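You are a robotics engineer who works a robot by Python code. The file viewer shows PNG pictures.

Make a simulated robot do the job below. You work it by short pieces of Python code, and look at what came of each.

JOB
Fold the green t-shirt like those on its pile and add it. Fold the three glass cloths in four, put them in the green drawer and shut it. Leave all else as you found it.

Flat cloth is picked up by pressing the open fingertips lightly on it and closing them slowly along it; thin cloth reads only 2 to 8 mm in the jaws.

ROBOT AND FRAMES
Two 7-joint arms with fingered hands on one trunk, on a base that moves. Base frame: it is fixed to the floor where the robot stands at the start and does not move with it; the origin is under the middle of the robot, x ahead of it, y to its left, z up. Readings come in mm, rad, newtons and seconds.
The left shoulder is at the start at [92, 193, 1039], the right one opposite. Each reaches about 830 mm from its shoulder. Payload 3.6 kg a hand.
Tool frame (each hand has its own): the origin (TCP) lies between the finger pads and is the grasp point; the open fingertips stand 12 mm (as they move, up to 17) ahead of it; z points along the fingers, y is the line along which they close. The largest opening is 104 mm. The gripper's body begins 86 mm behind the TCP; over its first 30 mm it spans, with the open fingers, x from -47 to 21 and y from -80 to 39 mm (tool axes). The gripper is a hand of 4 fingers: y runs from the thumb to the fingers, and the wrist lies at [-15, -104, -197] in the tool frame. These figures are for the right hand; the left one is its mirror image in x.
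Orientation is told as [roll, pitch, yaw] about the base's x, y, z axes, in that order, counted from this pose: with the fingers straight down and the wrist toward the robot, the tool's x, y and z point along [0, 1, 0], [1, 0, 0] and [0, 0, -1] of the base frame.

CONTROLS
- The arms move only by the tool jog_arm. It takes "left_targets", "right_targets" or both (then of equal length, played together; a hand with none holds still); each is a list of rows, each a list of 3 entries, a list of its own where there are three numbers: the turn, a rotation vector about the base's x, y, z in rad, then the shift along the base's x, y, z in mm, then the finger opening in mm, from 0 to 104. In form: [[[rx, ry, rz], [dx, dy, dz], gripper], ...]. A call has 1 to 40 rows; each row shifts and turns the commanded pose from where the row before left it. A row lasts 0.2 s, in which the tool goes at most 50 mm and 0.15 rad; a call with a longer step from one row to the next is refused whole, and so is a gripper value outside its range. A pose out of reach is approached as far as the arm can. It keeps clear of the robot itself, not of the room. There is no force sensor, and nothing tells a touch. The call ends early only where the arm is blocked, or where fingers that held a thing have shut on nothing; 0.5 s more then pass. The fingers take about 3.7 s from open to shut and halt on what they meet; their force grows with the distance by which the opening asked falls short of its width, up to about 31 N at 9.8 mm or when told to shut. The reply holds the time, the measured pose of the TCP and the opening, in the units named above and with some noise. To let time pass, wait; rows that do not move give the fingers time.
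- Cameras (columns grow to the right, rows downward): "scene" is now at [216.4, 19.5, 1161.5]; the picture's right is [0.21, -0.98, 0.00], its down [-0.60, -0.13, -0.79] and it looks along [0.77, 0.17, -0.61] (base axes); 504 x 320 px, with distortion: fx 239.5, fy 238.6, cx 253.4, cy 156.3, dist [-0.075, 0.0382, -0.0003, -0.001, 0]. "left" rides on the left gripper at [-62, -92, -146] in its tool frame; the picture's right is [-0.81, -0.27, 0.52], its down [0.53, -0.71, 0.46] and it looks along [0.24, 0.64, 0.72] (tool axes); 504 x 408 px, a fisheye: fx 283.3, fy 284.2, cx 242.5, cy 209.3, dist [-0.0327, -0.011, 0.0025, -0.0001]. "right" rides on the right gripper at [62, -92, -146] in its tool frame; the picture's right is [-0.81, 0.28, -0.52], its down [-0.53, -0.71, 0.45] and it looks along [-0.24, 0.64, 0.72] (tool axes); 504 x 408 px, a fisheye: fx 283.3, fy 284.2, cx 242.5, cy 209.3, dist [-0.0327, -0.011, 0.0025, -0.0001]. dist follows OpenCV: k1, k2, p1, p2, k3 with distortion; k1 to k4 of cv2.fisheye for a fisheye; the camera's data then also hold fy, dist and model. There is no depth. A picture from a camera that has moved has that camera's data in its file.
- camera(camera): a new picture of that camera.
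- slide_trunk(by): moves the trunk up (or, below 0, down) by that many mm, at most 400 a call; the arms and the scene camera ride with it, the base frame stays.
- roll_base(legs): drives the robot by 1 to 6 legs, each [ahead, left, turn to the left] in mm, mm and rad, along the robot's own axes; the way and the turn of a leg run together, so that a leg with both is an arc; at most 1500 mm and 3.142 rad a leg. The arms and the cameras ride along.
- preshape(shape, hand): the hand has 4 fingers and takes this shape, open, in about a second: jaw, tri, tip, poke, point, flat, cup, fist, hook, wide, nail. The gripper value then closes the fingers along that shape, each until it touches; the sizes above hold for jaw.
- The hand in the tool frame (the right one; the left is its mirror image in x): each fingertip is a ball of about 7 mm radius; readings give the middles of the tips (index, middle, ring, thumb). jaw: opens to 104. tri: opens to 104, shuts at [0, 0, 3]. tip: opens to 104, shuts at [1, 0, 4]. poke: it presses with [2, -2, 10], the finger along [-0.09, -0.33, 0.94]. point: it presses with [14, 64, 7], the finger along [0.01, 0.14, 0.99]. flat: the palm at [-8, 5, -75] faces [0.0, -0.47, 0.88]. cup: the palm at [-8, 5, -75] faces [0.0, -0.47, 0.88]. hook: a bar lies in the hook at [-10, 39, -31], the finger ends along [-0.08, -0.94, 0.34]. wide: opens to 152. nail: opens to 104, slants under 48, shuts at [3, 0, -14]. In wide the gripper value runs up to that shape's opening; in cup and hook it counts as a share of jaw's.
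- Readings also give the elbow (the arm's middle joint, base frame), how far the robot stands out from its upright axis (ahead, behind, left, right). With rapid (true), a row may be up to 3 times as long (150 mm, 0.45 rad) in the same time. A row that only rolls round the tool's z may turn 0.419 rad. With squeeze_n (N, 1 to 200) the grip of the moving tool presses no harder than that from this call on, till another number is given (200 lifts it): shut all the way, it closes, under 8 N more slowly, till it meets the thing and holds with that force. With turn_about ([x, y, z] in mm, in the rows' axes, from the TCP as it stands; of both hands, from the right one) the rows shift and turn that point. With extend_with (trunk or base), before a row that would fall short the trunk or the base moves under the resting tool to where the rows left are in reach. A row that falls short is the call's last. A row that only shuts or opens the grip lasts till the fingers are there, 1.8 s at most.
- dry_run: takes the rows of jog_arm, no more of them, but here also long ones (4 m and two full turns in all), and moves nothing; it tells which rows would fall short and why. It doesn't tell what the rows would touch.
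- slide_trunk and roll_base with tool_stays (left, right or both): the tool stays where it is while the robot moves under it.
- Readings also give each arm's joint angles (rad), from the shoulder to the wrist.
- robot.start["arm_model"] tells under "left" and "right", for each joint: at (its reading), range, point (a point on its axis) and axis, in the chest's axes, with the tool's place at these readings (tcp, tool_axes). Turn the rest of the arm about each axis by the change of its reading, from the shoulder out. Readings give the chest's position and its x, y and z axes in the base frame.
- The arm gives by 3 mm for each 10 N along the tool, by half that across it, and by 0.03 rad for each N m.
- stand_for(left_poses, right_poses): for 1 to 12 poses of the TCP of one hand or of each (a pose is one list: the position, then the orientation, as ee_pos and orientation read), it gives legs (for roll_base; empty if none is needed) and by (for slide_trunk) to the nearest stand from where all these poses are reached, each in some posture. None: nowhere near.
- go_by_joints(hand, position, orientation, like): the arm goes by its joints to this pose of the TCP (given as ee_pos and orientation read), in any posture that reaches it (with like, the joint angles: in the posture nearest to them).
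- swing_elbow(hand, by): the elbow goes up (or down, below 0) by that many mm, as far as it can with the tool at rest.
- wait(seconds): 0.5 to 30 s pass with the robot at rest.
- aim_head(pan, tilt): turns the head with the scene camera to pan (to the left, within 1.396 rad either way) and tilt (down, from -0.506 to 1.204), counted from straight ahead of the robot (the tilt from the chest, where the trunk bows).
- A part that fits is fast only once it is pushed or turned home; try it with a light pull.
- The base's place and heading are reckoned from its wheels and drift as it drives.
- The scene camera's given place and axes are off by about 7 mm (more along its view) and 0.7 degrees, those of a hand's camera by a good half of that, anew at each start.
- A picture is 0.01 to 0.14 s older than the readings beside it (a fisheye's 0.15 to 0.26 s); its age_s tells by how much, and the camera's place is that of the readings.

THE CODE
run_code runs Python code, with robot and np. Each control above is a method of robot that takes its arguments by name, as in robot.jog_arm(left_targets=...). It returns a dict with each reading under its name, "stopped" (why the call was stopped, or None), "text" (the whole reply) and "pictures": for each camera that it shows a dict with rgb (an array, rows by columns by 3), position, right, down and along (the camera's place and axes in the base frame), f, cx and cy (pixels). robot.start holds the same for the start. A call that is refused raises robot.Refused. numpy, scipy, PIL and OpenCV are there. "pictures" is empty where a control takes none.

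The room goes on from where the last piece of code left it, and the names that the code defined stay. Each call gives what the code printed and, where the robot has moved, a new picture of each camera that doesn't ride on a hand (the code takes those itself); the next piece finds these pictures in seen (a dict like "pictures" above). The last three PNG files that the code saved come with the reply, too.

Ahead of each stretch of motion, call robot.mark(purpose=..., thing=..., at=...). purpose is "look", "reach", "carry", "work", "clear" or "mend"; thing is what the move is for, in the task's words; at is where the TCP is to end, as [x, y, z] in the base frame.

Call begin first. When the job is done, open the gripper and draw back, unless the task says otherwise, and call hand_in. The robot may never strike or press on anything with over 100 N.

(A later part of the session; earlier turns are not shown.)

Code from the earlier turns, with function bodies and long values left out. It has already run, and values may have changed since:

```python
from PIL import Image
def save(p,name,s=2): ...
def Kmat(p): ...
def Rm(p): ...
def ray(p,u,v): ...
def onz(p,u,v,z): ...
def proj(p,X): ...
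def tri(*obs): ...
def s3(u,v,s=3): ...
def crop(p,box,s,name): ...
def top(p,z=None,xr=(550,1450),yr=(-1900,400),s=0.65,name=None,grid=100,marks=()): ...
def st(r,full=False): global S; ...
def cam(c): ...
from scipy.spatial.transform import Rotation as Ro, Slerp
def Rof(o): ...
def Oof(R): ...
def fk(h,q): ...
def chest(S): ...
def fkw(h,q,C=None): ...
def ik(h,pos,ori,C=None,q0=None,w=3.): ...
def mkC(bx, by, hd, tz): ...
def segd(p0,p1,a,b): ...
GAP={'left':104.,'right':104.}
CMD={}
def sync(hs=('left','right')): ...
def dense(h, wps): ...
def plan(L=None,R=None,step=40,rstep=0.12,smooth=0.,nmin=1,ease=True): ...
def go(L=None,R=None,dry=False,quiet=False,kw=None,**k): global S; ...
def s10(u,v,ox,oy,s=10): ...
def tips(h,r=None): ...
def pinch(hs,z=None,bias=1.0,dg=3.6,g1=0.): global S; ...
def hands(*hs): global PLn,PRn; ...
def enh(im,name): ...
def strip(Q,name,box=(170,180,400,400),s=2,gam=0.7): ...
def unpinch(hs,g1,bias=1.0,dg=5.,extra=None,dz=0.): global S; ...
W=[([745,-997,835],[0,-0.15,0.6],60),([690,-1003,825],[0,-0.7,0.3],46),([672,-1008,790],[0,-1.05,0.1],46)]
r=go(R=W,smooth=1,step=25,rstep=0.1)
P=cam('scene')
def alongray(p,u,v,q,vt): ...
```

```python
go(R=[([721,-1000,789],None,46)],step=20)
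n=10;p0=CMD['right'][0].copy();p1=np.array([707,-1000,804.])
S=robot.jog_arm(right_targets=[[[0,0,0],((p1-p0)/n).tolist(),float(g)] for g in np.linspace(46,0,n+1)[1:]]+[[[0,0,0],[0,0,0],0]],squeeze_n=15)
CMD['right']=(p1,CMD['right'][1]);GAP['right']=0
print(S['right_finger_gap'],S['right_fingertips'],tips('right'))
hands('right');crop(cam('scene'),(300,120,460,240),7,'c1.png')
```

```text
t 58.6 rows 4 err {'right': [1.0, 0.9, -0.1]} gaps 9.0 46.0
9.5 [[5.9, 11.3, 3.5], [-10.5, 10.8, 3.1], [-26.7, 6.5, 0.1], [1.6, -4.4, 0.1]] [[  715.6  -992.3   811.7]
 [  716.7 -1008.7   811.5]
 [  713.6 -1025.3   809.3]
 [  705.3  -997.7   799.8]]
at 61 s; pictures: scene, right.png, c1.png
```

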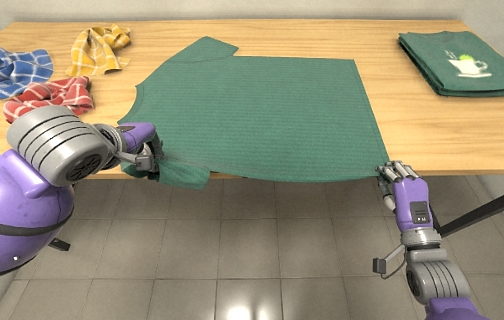

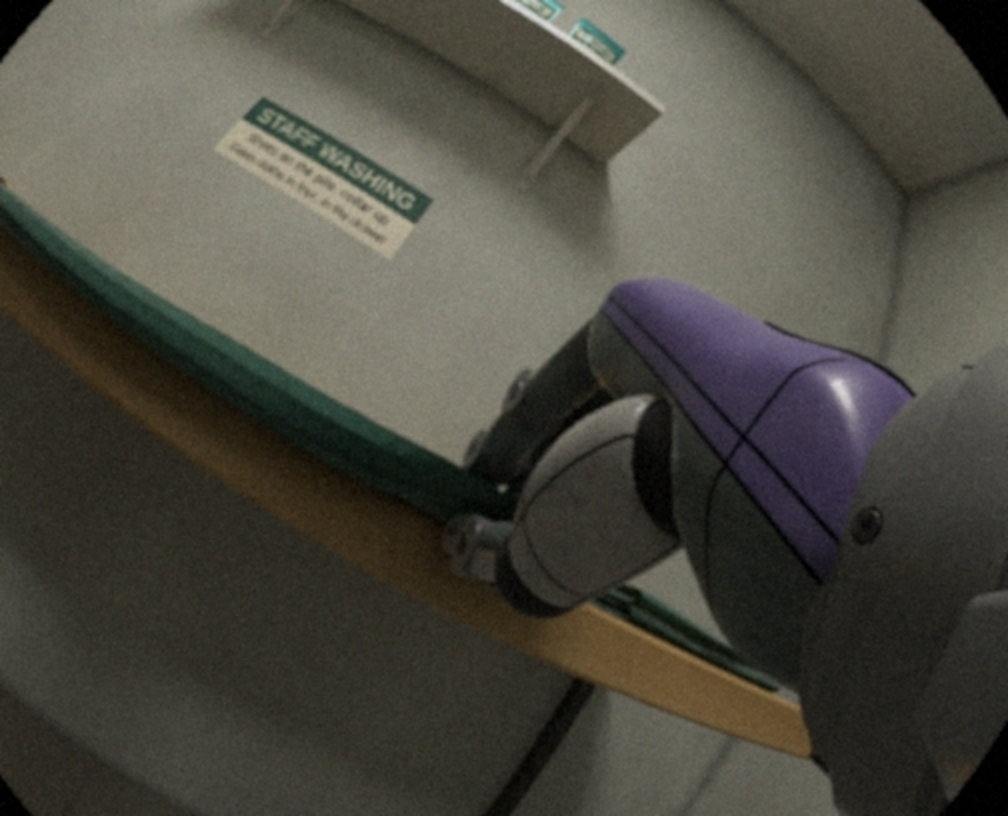

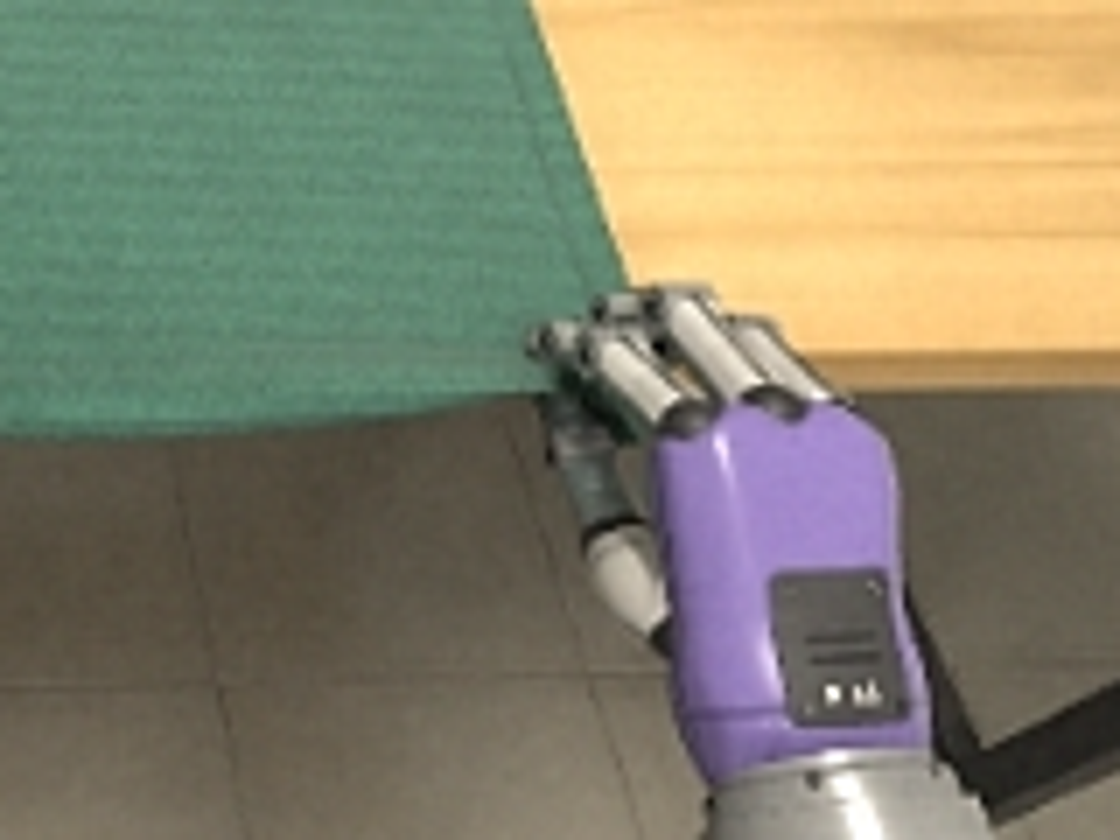

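```python
robot.mark(purpose='work',thing='green t-shirt, near side fold',at=[880,-997,820])
r=go(L=[([672,-513,868],),([715,-512,895],),([772,-510,908],)],R=[([706,-1000,848],[0,-0.7,0.08]),([742,-999,880],[0,-0.35,0.05]),([792,-997,890],[0,0,0.05])],step=25,rstep=0.1,smooth=1)
print(S['right_fingertips'],S['left_fingertips'])
P=cam('scene');top(P,name='t0.png',xr=(600,1400),yr=(-1200,-200),s=1.3);hands()
```

```text
t 64.1 rows 12 err {'left': [0.4, -0.4, 0.0], 'right': [1.2, 0.7, -0.2]} gaps 9.0 2.2
[[5.9, 9.0, 4.7], [-10.5, 5.5, 3.2], [-26.8, 1.9, 0.1], [1.3, -5.7, 1.0]] [[-5.9, 10.6, 3.0], [11.1, 10.4, 4.0], [28.1, 6.3, 1.8], [-1.3, -4.9, 1.0]]
at 65 s; pictures: scene, t0.png, left.png, right.png
```

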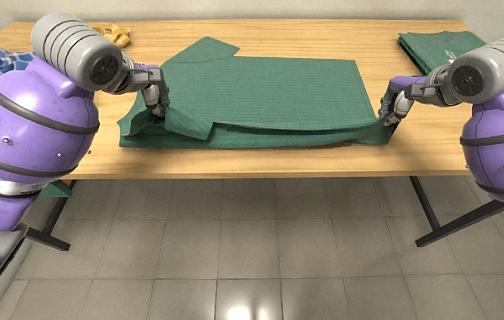

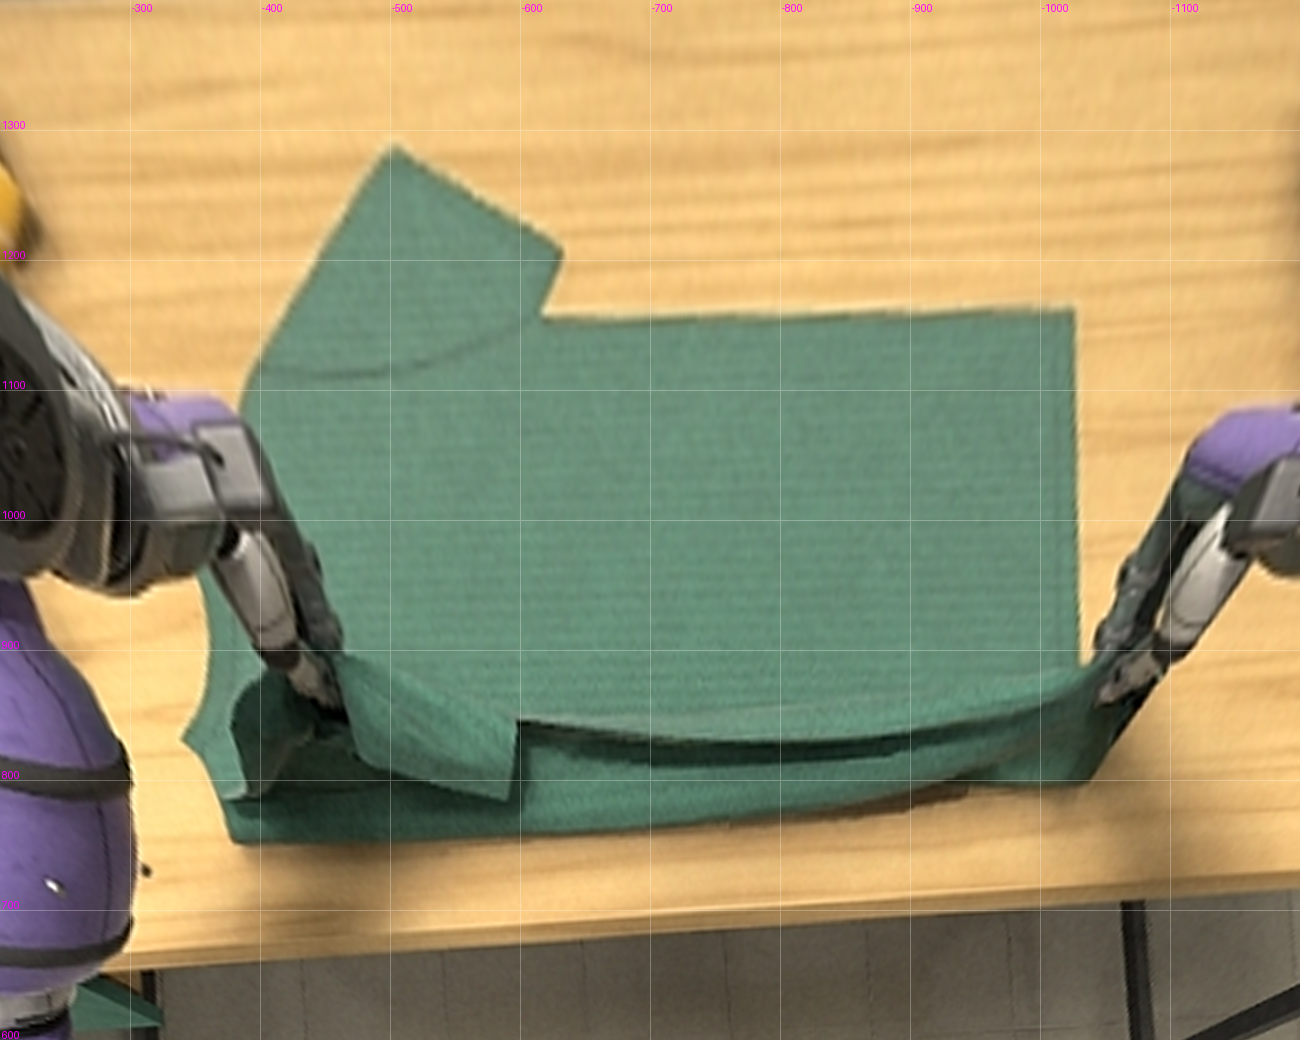

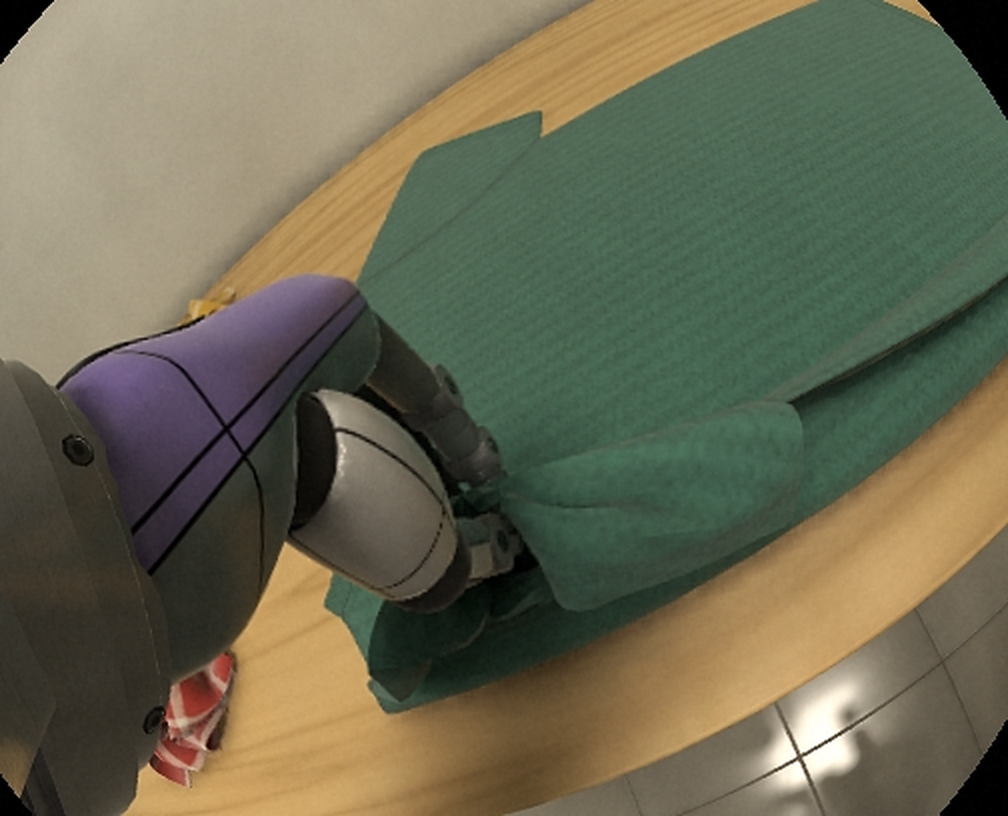

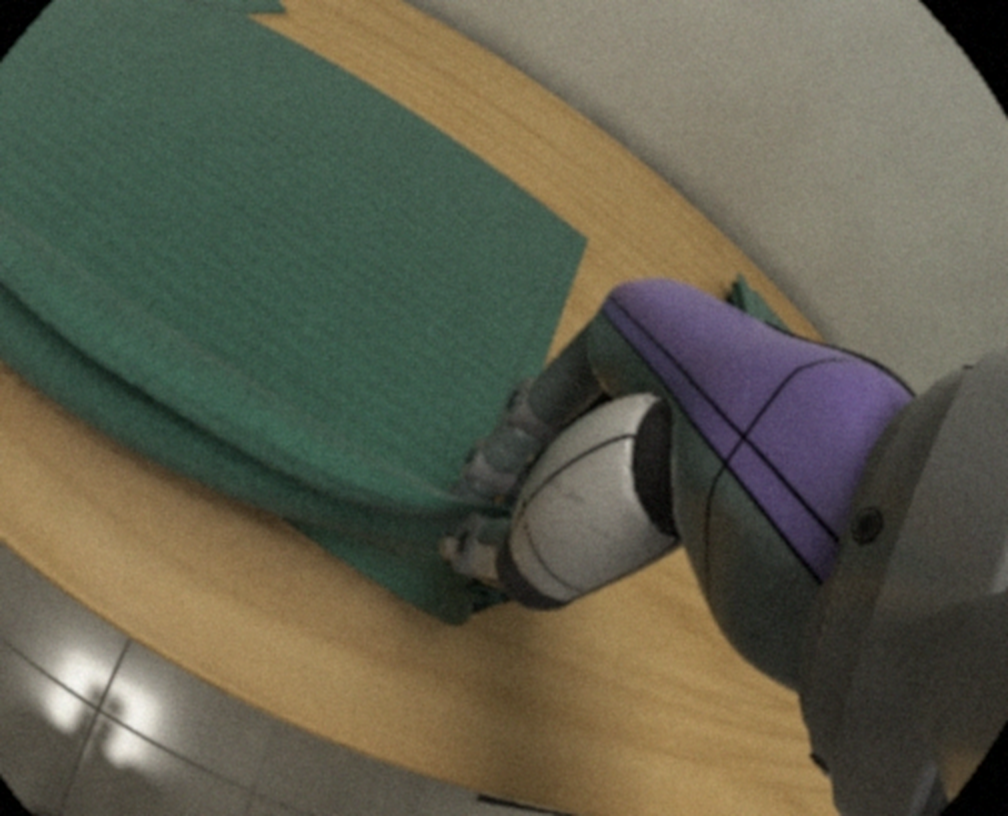

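```python
r=go(L=[([822,-510,890],),([858,-510,856],),([868,-510,823],[0,-0.02,0.03])],R=[([835,-1002,875],[0,0.1,0.03]),([865,-1004,848],[0,0.2,0.03]),([874,-1004,820],[0,0.25,0.03])],step=22,rstep=0.1,smooth=1)
P=cam('scene');top(P,name='t0.png',xr=(600,1400),yr=(-1200,-200),s=1.3);hands()
```

```text
t 66.8 rows 8 err {'left': [0.4, -0.4, -0.3], 'right': [0.7, 0.8, -0.3]} gaps 9.0 1.8
at 67 s; pictures: scene, t0.png, left.png, right.png
```

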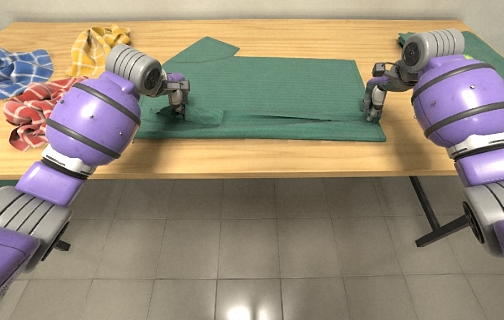

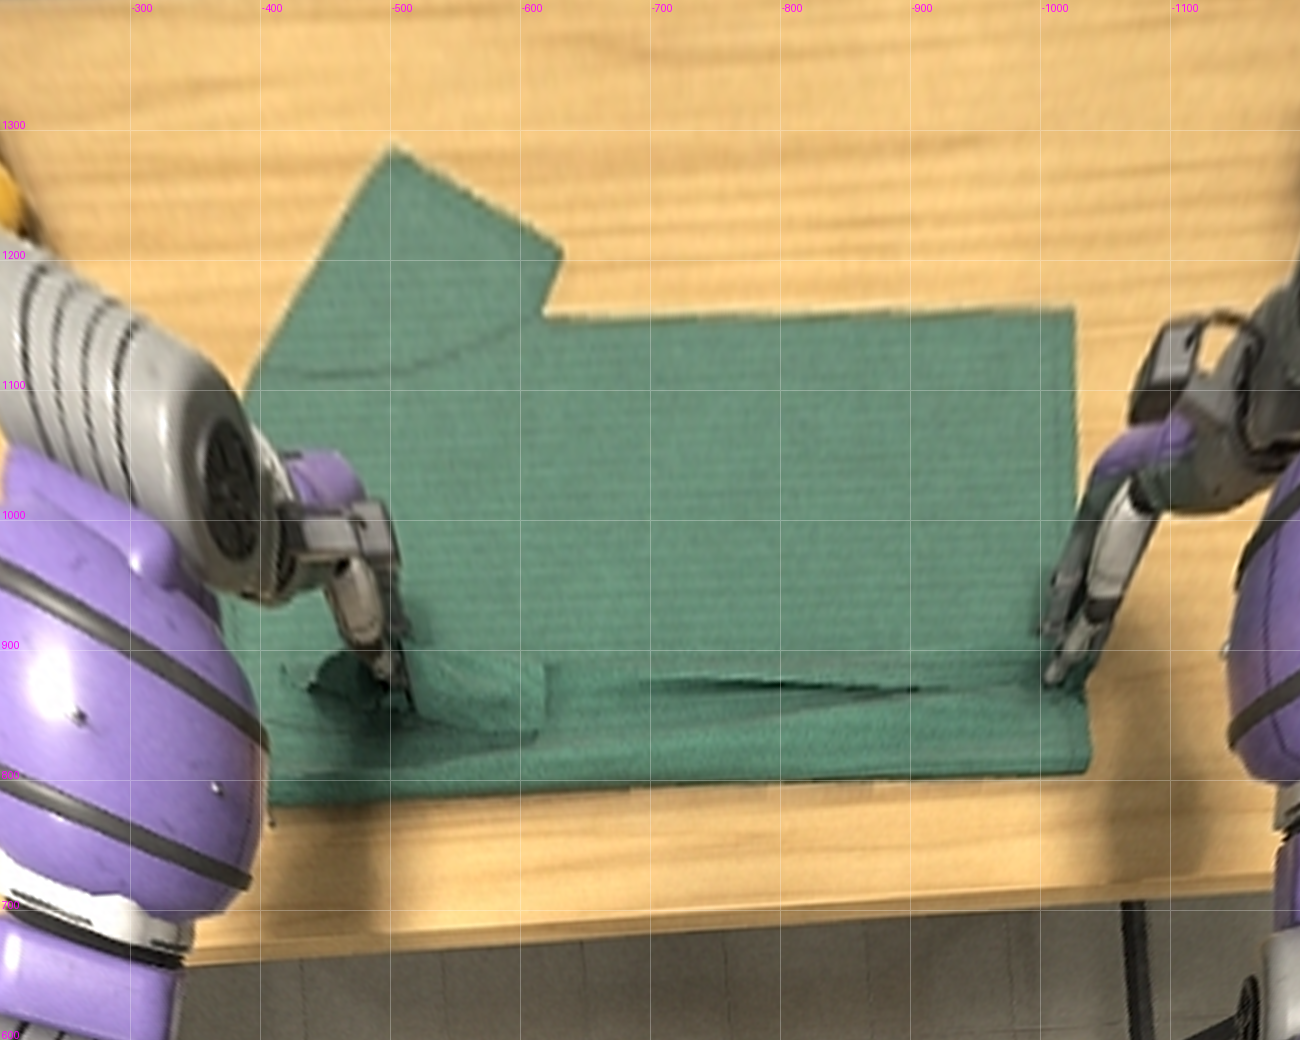

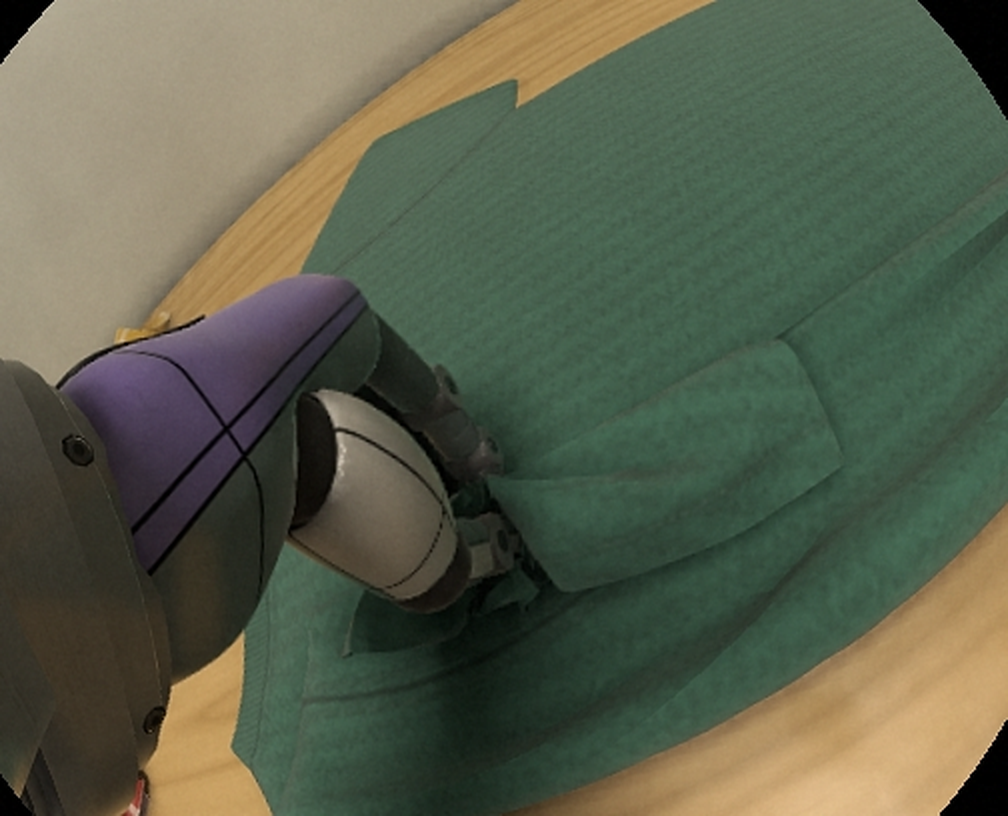

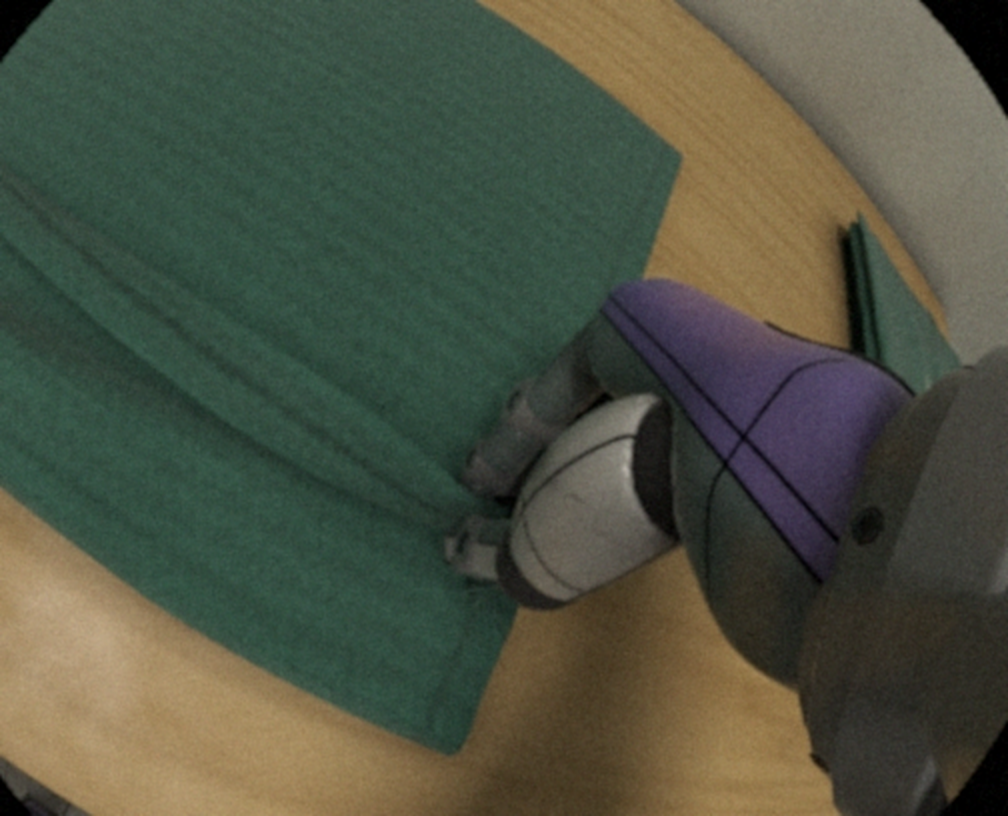

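```python
def crope(p,box,s,name,lo=None,hi=None):
    a=np.array(Image.fromarray(p['rgb']).crop(box).resize(((box[2]-box[0])*s,(box[3]-box[1])*s),Image.BICUBIC)).astype(float)
    g=a[...,1]; lo=np.percentile(g,1) if lo is None else lo; hi=np.percentile(g,80) if hi is None else hi
    Image.fromarray(np.clip((a-lo*0.7)/(hi-lo*0.7)*210,0,255).astype(np.uint8)).save(name)
def avg(c,n=6):
    ps=[cam(c) for _ in range(n)];p=dict(ps[-1]);p['rgb']=np.mean([q['rgb'] for q in ps],0).round().astype(np.uint8);return p
A=avg('scene');crope(A,(140,85,400,150),6,'c1.png')
A=avg('right');crope(A,(0,60,320,400),4,'c2.png')
```

```text
at 67 s; pictures: c1.png, c2.png
```

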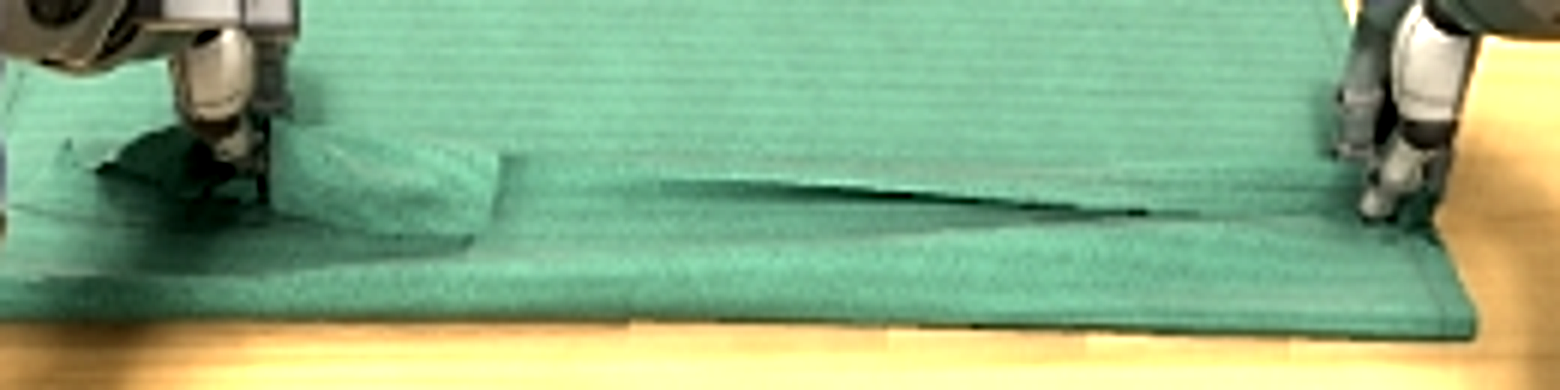

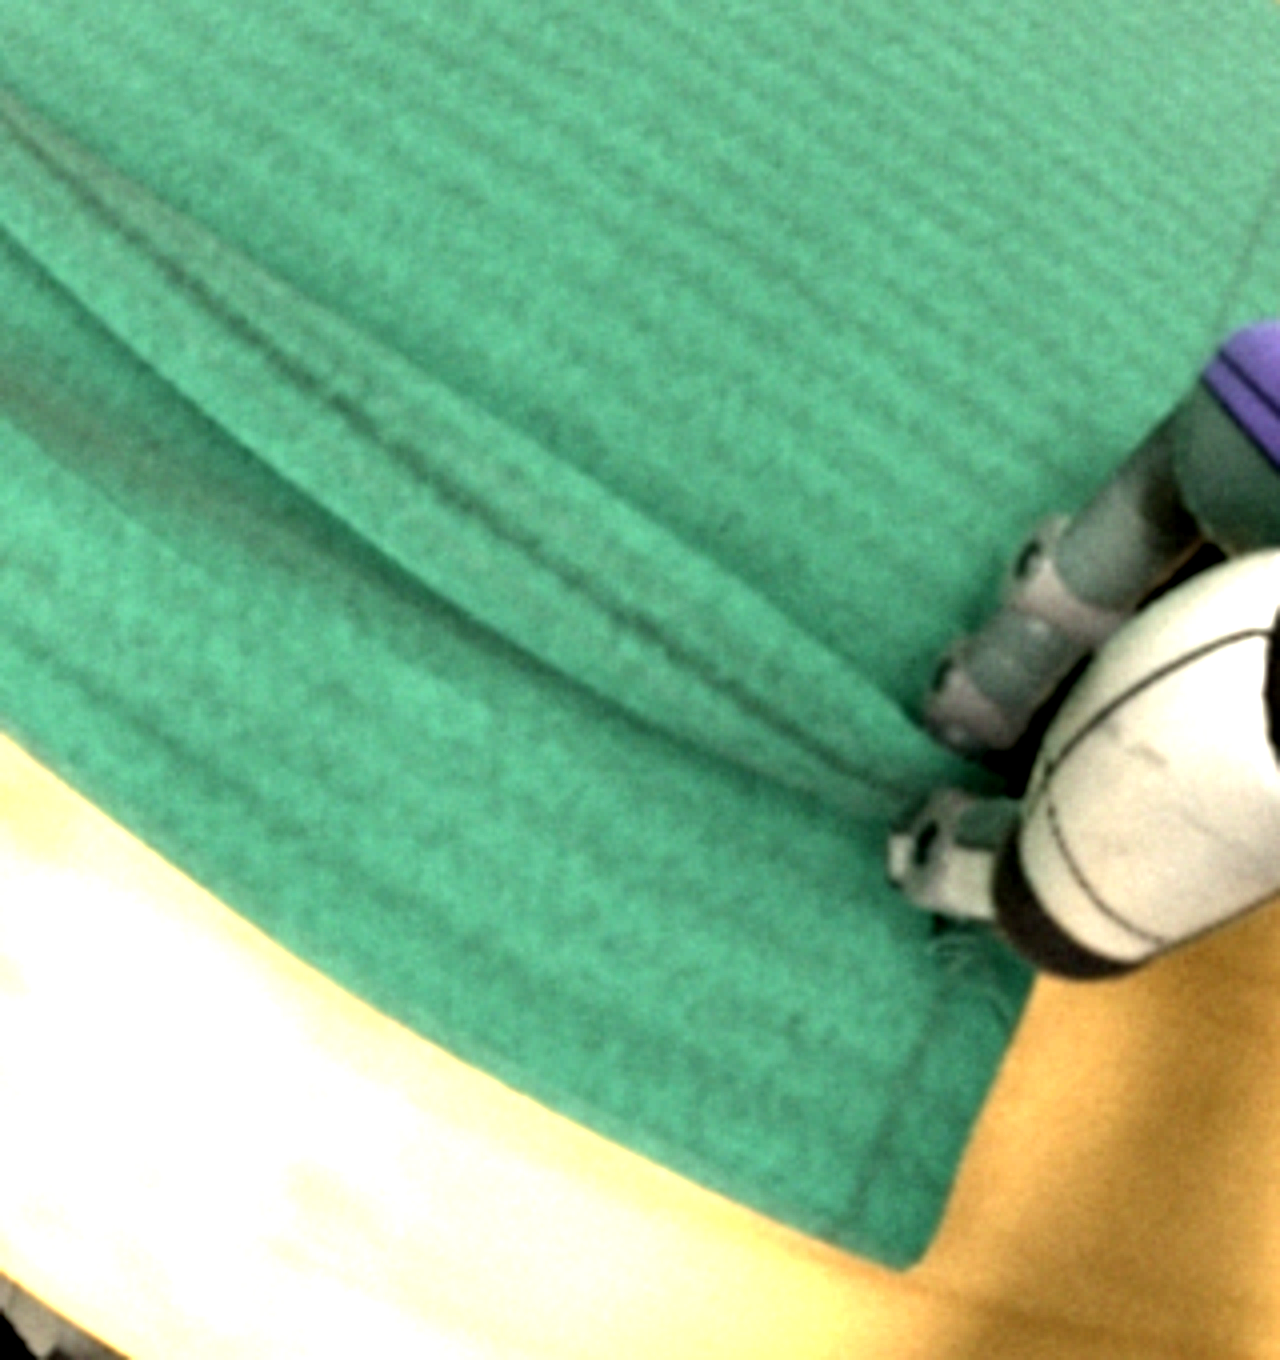

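```python
r=go(L=[([860,-508,835],),([850,-508,822],)],R=[([852,-1006,836],),([834,-1006,824],)],step=15,smooth=1)
P=cam('scene');top(P,name='t0.png',xr=(600,1400),yr=(-1200,-200),s=1.3,z=803);
```

```text
t 68.5 rows 5 err {'left': [0.2, 0.2, 0.1], 'right': [1.5, 0.4, 0.0]} gaps 9.0 1.8
at 69 s; pictures: scene, t0.png
```

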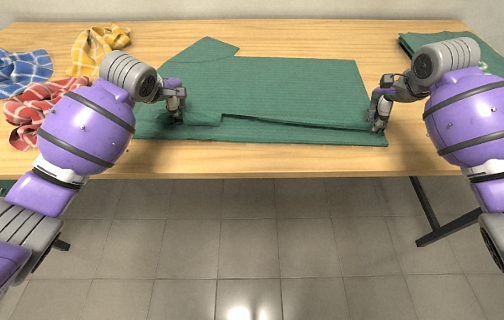

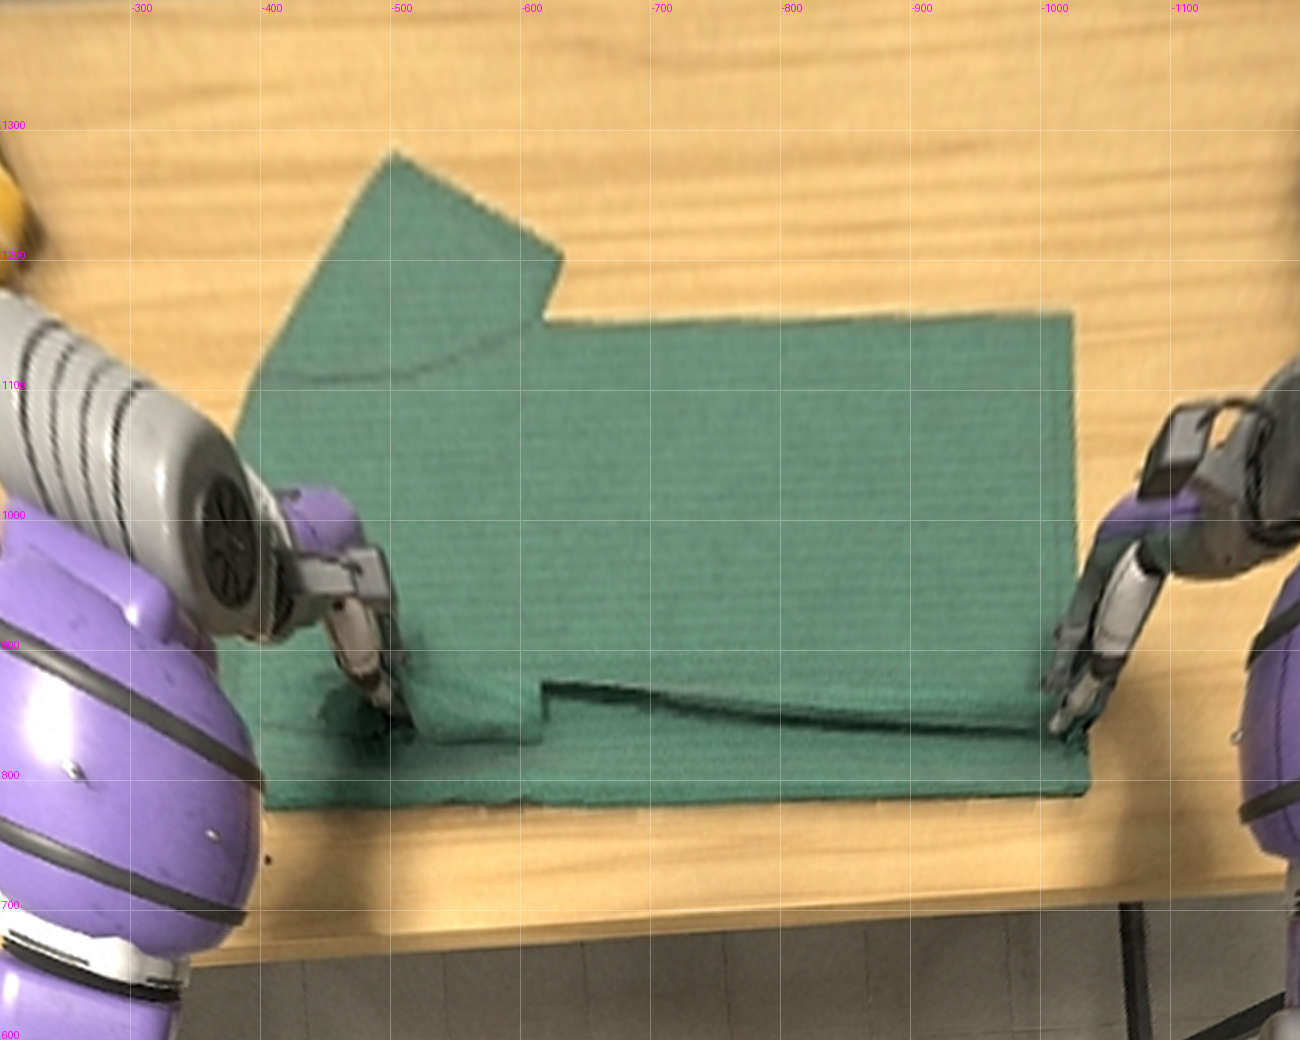

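```python
robot.mark(purpose='work',thing='green t-shirt, smoothing the near flap',at=[925,-1003,820])
def rows_to(h,wps,ns):
    """wps: list of (pos,ori,gap) with ns rows each; the gap is ramped"""
    rows=[]
    for w,n in zip(wps,ns):
        P,Rs,G=dense(h,[w]);rv=Ro.from_matrix(Rs[1]@Rs[0].T).as_rotvec()/n
        g0=G[0]
        if g0==0 and G[1]>0: g0=8
        for i in range(n): rows.append([rv.tolist(),((P[1]-P[0])/n).tolist(),float(G[1] if G[1]==G[0] else g0+(G[1]-g0)*(i+1)/n)])
        CMD[h]=(P[1],Rs[1]);GAP[h]=G[1]
    return rows
def ramp(L=None,R=None,ns=None,**kw):
    global S
    T={h+'_targets':rows_to(h,w,ns) for h,w in(('left',L),('right',R)) if w}
    S=robot.jog_arm(**T,**kw)
    print('t',S['time_s'],S['stopped'],[(h,S[h+'_finger_gap'],S[h+'_ee_pos']) for h in('left','right') if h+'_targets' in T])
    if S['stopped']: print(S['text']);sync();raise RuntimeError('stopped')
ramp(L=[([868,-508,822],[0,-0.15,0.03],40),([925,-508,821],None,50)],R=[([852,-1003,823],[0,-0.15,0.03],40),([915,-1003,822],None,50)],ns=[6,5])
print(tips('left'),tips('right'))
A=avg('scene');crope(A,(140,70,400,160),6,'c1.png');hands()
```

```text
t 72.6 None [('left', 48.5, [924.6, -508.0, 822.0]), ('right', 50.8, [916.2, -1002.9, 821.4])]
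[[ 957.  -512.5  822.1]
 [ 956.5 -495.9  822.7]
 [ 955.4 -478.6  826.1]
 [ 893.7 -509.   813.8]] [[  947.5  -995.3   822. ]
 [  948.3 -1013.1   821.9]
 [  948.5 -1028.1   825.5]
 [  882.9 -1004.    813.2]]
at 73 s; pictures: scene, c1.png, left.png, right.png
```

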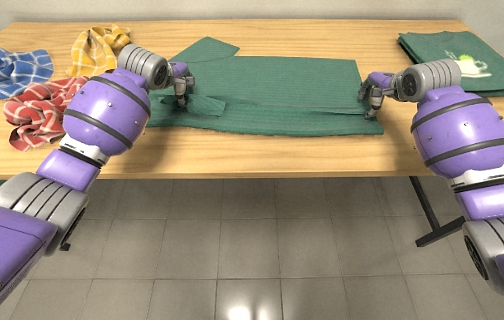

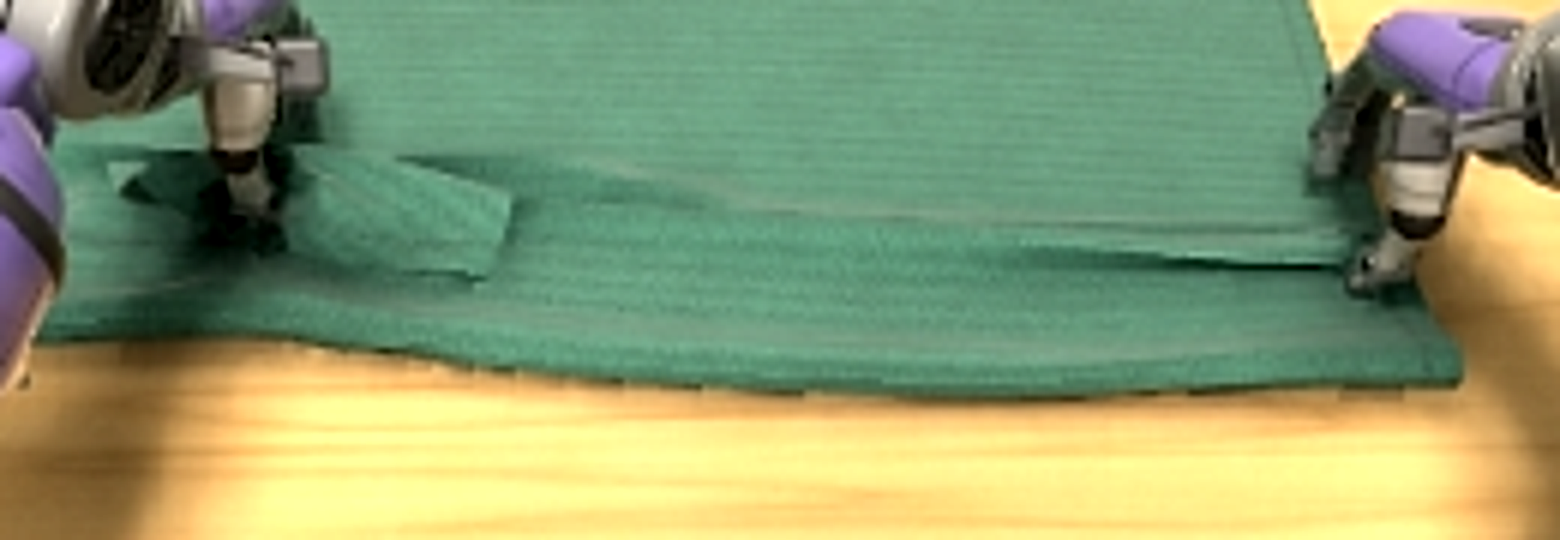

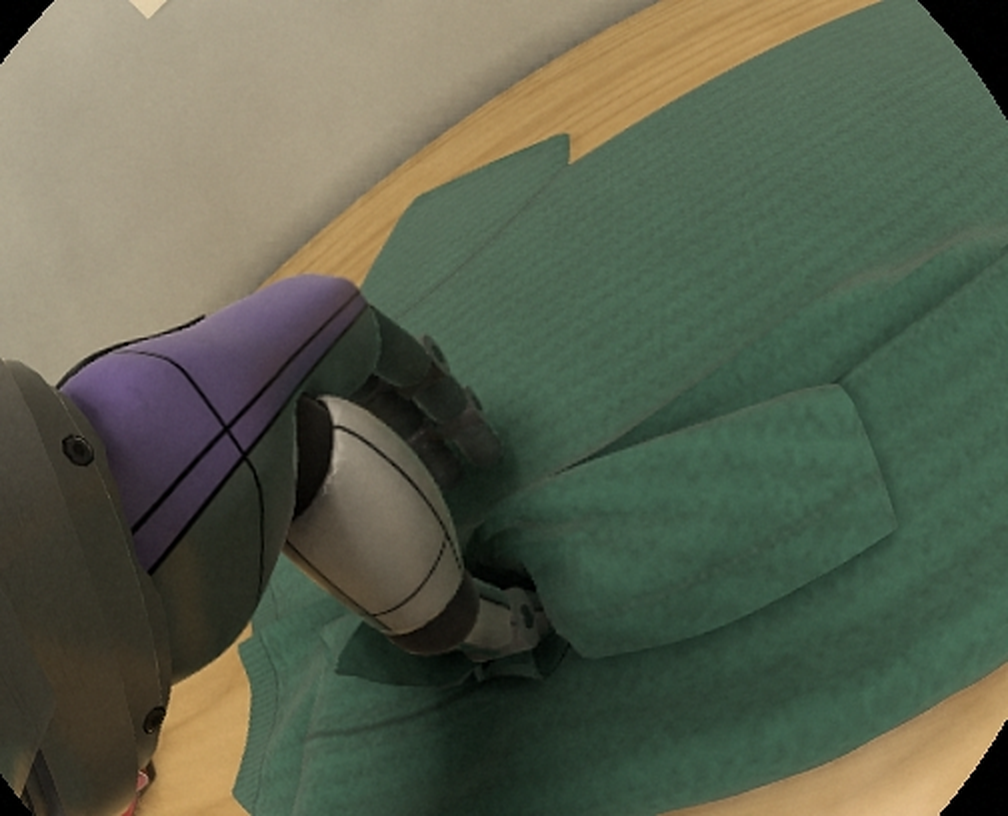

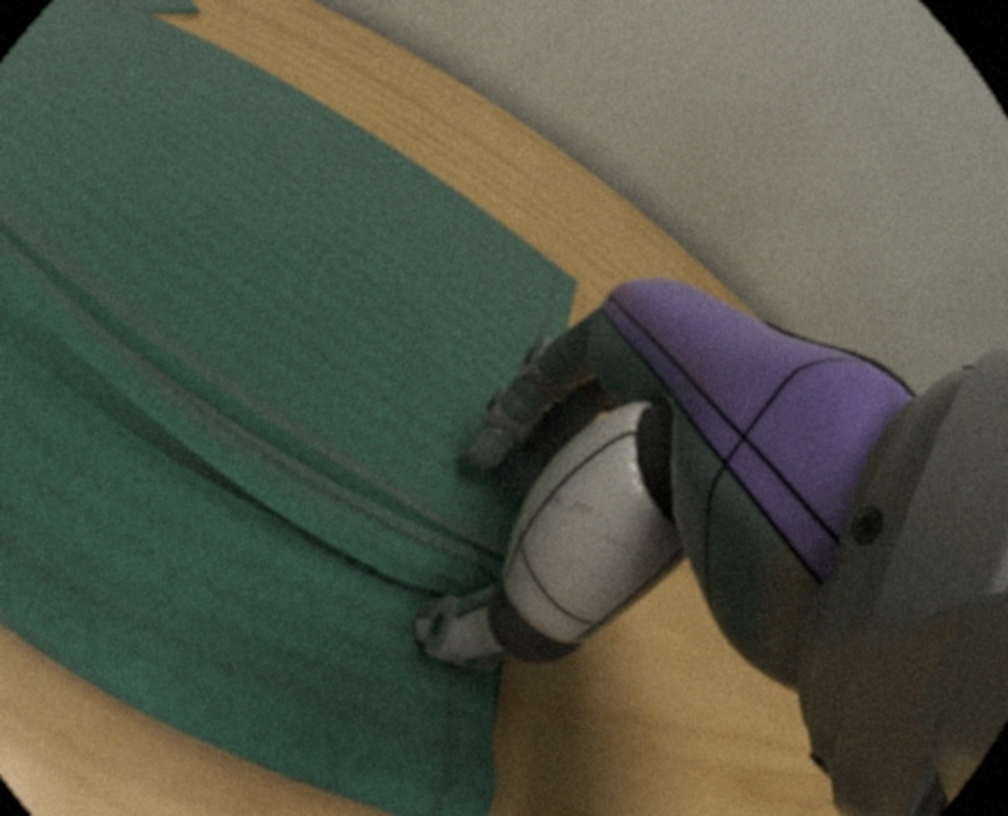

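```python
robot.mark(purpose='mend',thing='green t-shirt, wave in its back',at=[855,-1003,822])
go(L=[([868,-508,821],)],R=[([858,-1003,821.5],)],step=14)
P=avg('scene');top(P,name='t0.png',xr=(600,1400),yr=(-1200,-200),s=1.3,z=803);crope(P,(140,70,400,160),6,'c1.png')
```

```text
t 74.4 rows 6 err {'left': [0.7, 0.2, 0.6], 'right': [1.8, 0.7, -0.6]} gaps 49.0 50.2
at 75 s; pictures: scene, t0.png, c1.png
```

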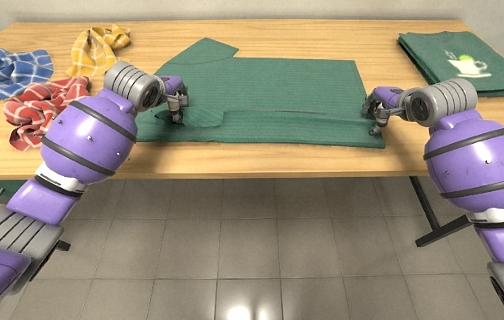

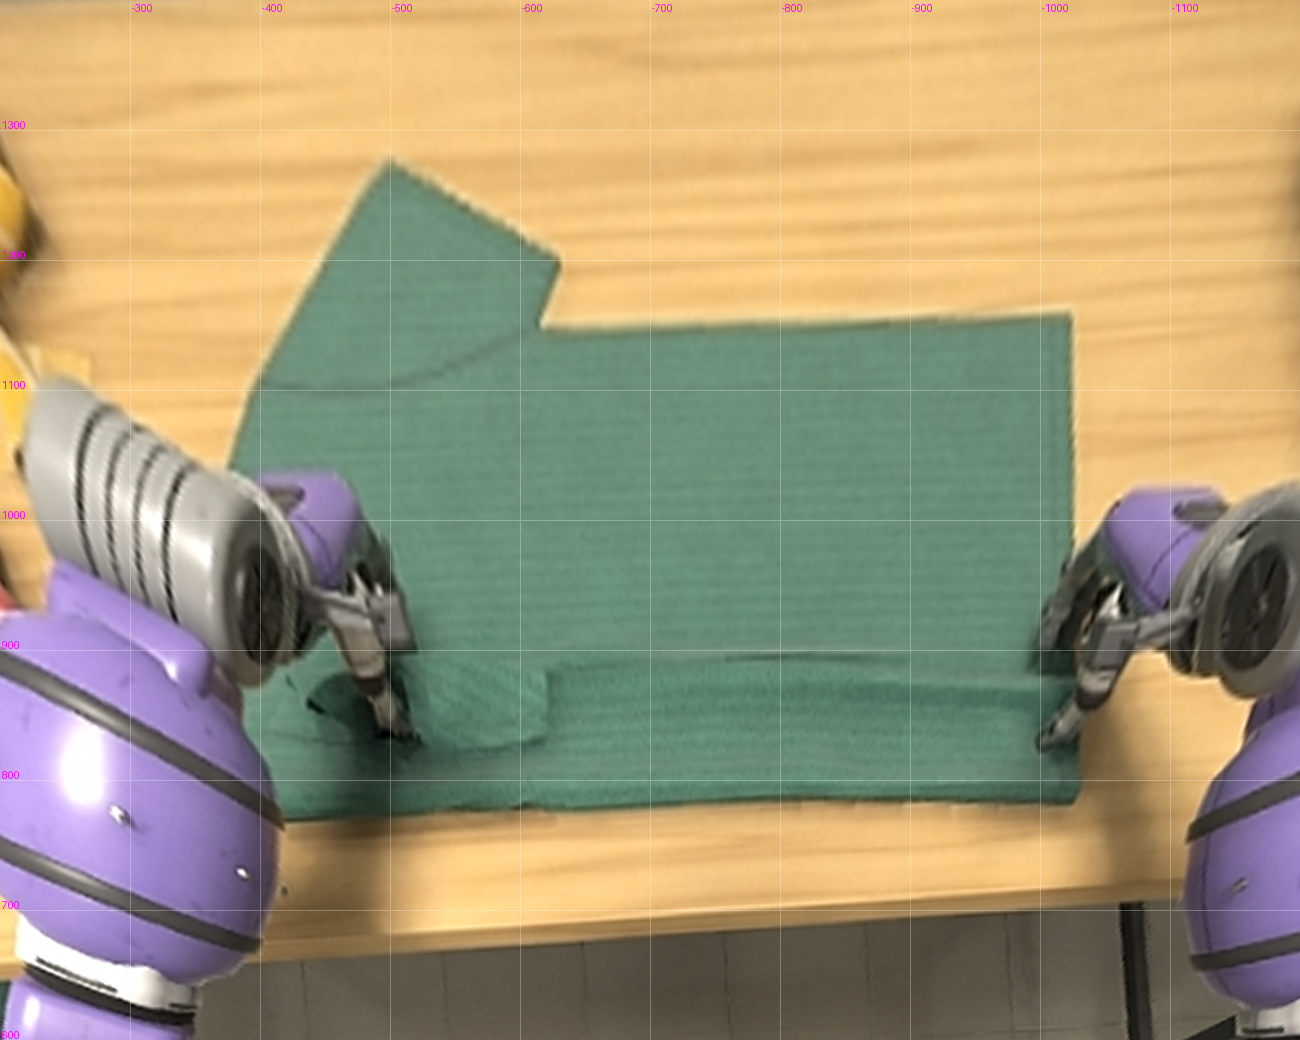

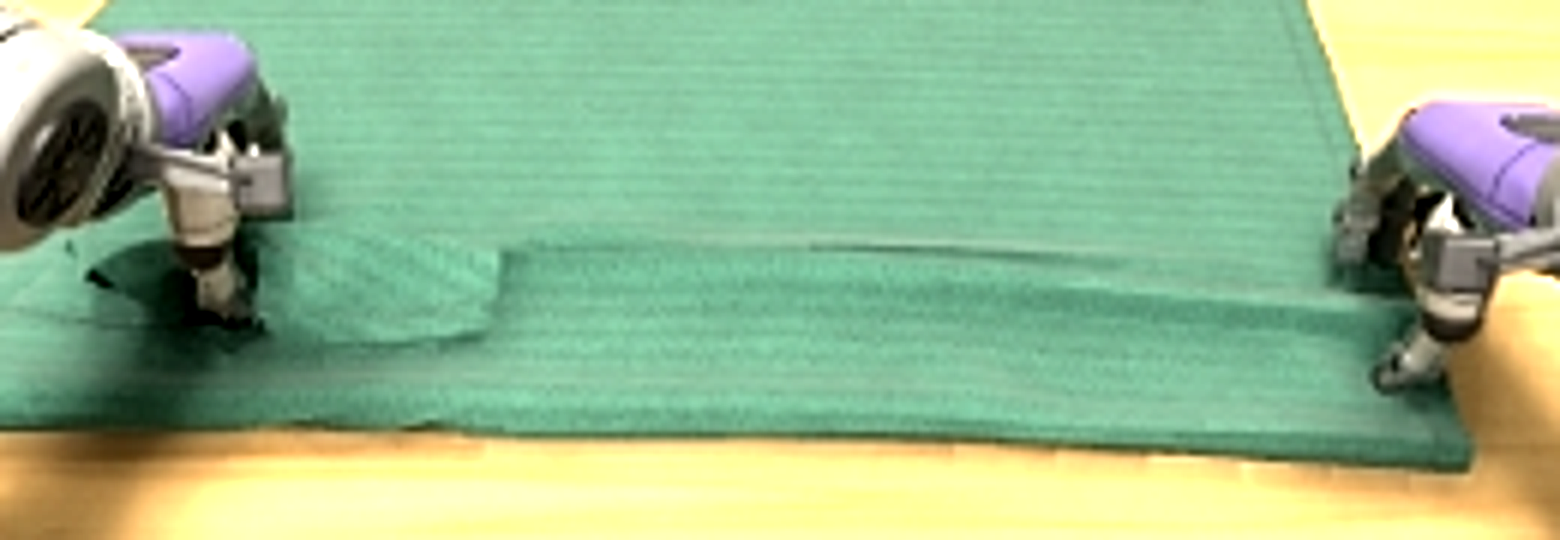

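```python
robot.mark(purpose='clear',thing='green t-shirt, near flap',at=[865,-1000,880])
go(L=[([868,-508,850],),([880,-505,885],[0,0,0.0],70)],R=[([858,-1003,850],),([865,-1000,880],[0,0,0.03],70)],step=30)
PLa=avg('left',3);crope(PLa,(120,100,504,408),3,'c1.png')
robot.mark(purpose='reach',thing='green t-shirt, far sleeve and hem corner',at=[1120,-990,812])
r=robot.roll_base(legs=[[245,-15,0.0]]);st(r);sync()
P=avg('scene');top(P,name='t0.png',xr=(600,1400),yr=(-1200,-200),s=1.3,z=803);hands('left')
```

```text
t 75.9 rows 4 err {'left': [0.4, 0.5, 0.3], 'right': [1.7, 0.5, -0.6]} gaps 70.5 70.8
t 78.1 stopped None
left [1126.4, -509.0, 884.9] [0.005, 0.0, -0.005] gap 70.2 q [1.337, 0.473, -0.532, 1.487, 0.532, -1.41, 0.375] elb [767.0, -403.0, 979.0]
right [1110.5, -1003.5, 878.9] [-0.004, 0.0, 0.026] gap 70.8 q [1.133, 0.616, -0.279, 1.632, 0.569, -1.443, 0.288] elb [751.0, -1093.0, 959.0]
base [482.0, -736.1, 0.05] out [720.0, 260.0, 400.0, 440.0] chest [541.1, -737.1, 1163.2] [0.8711, 0.046, -0.489] trunk [-387.0, 149.0]
at 78 s; pictures: scene, c1.png, t0.png, left.png
```

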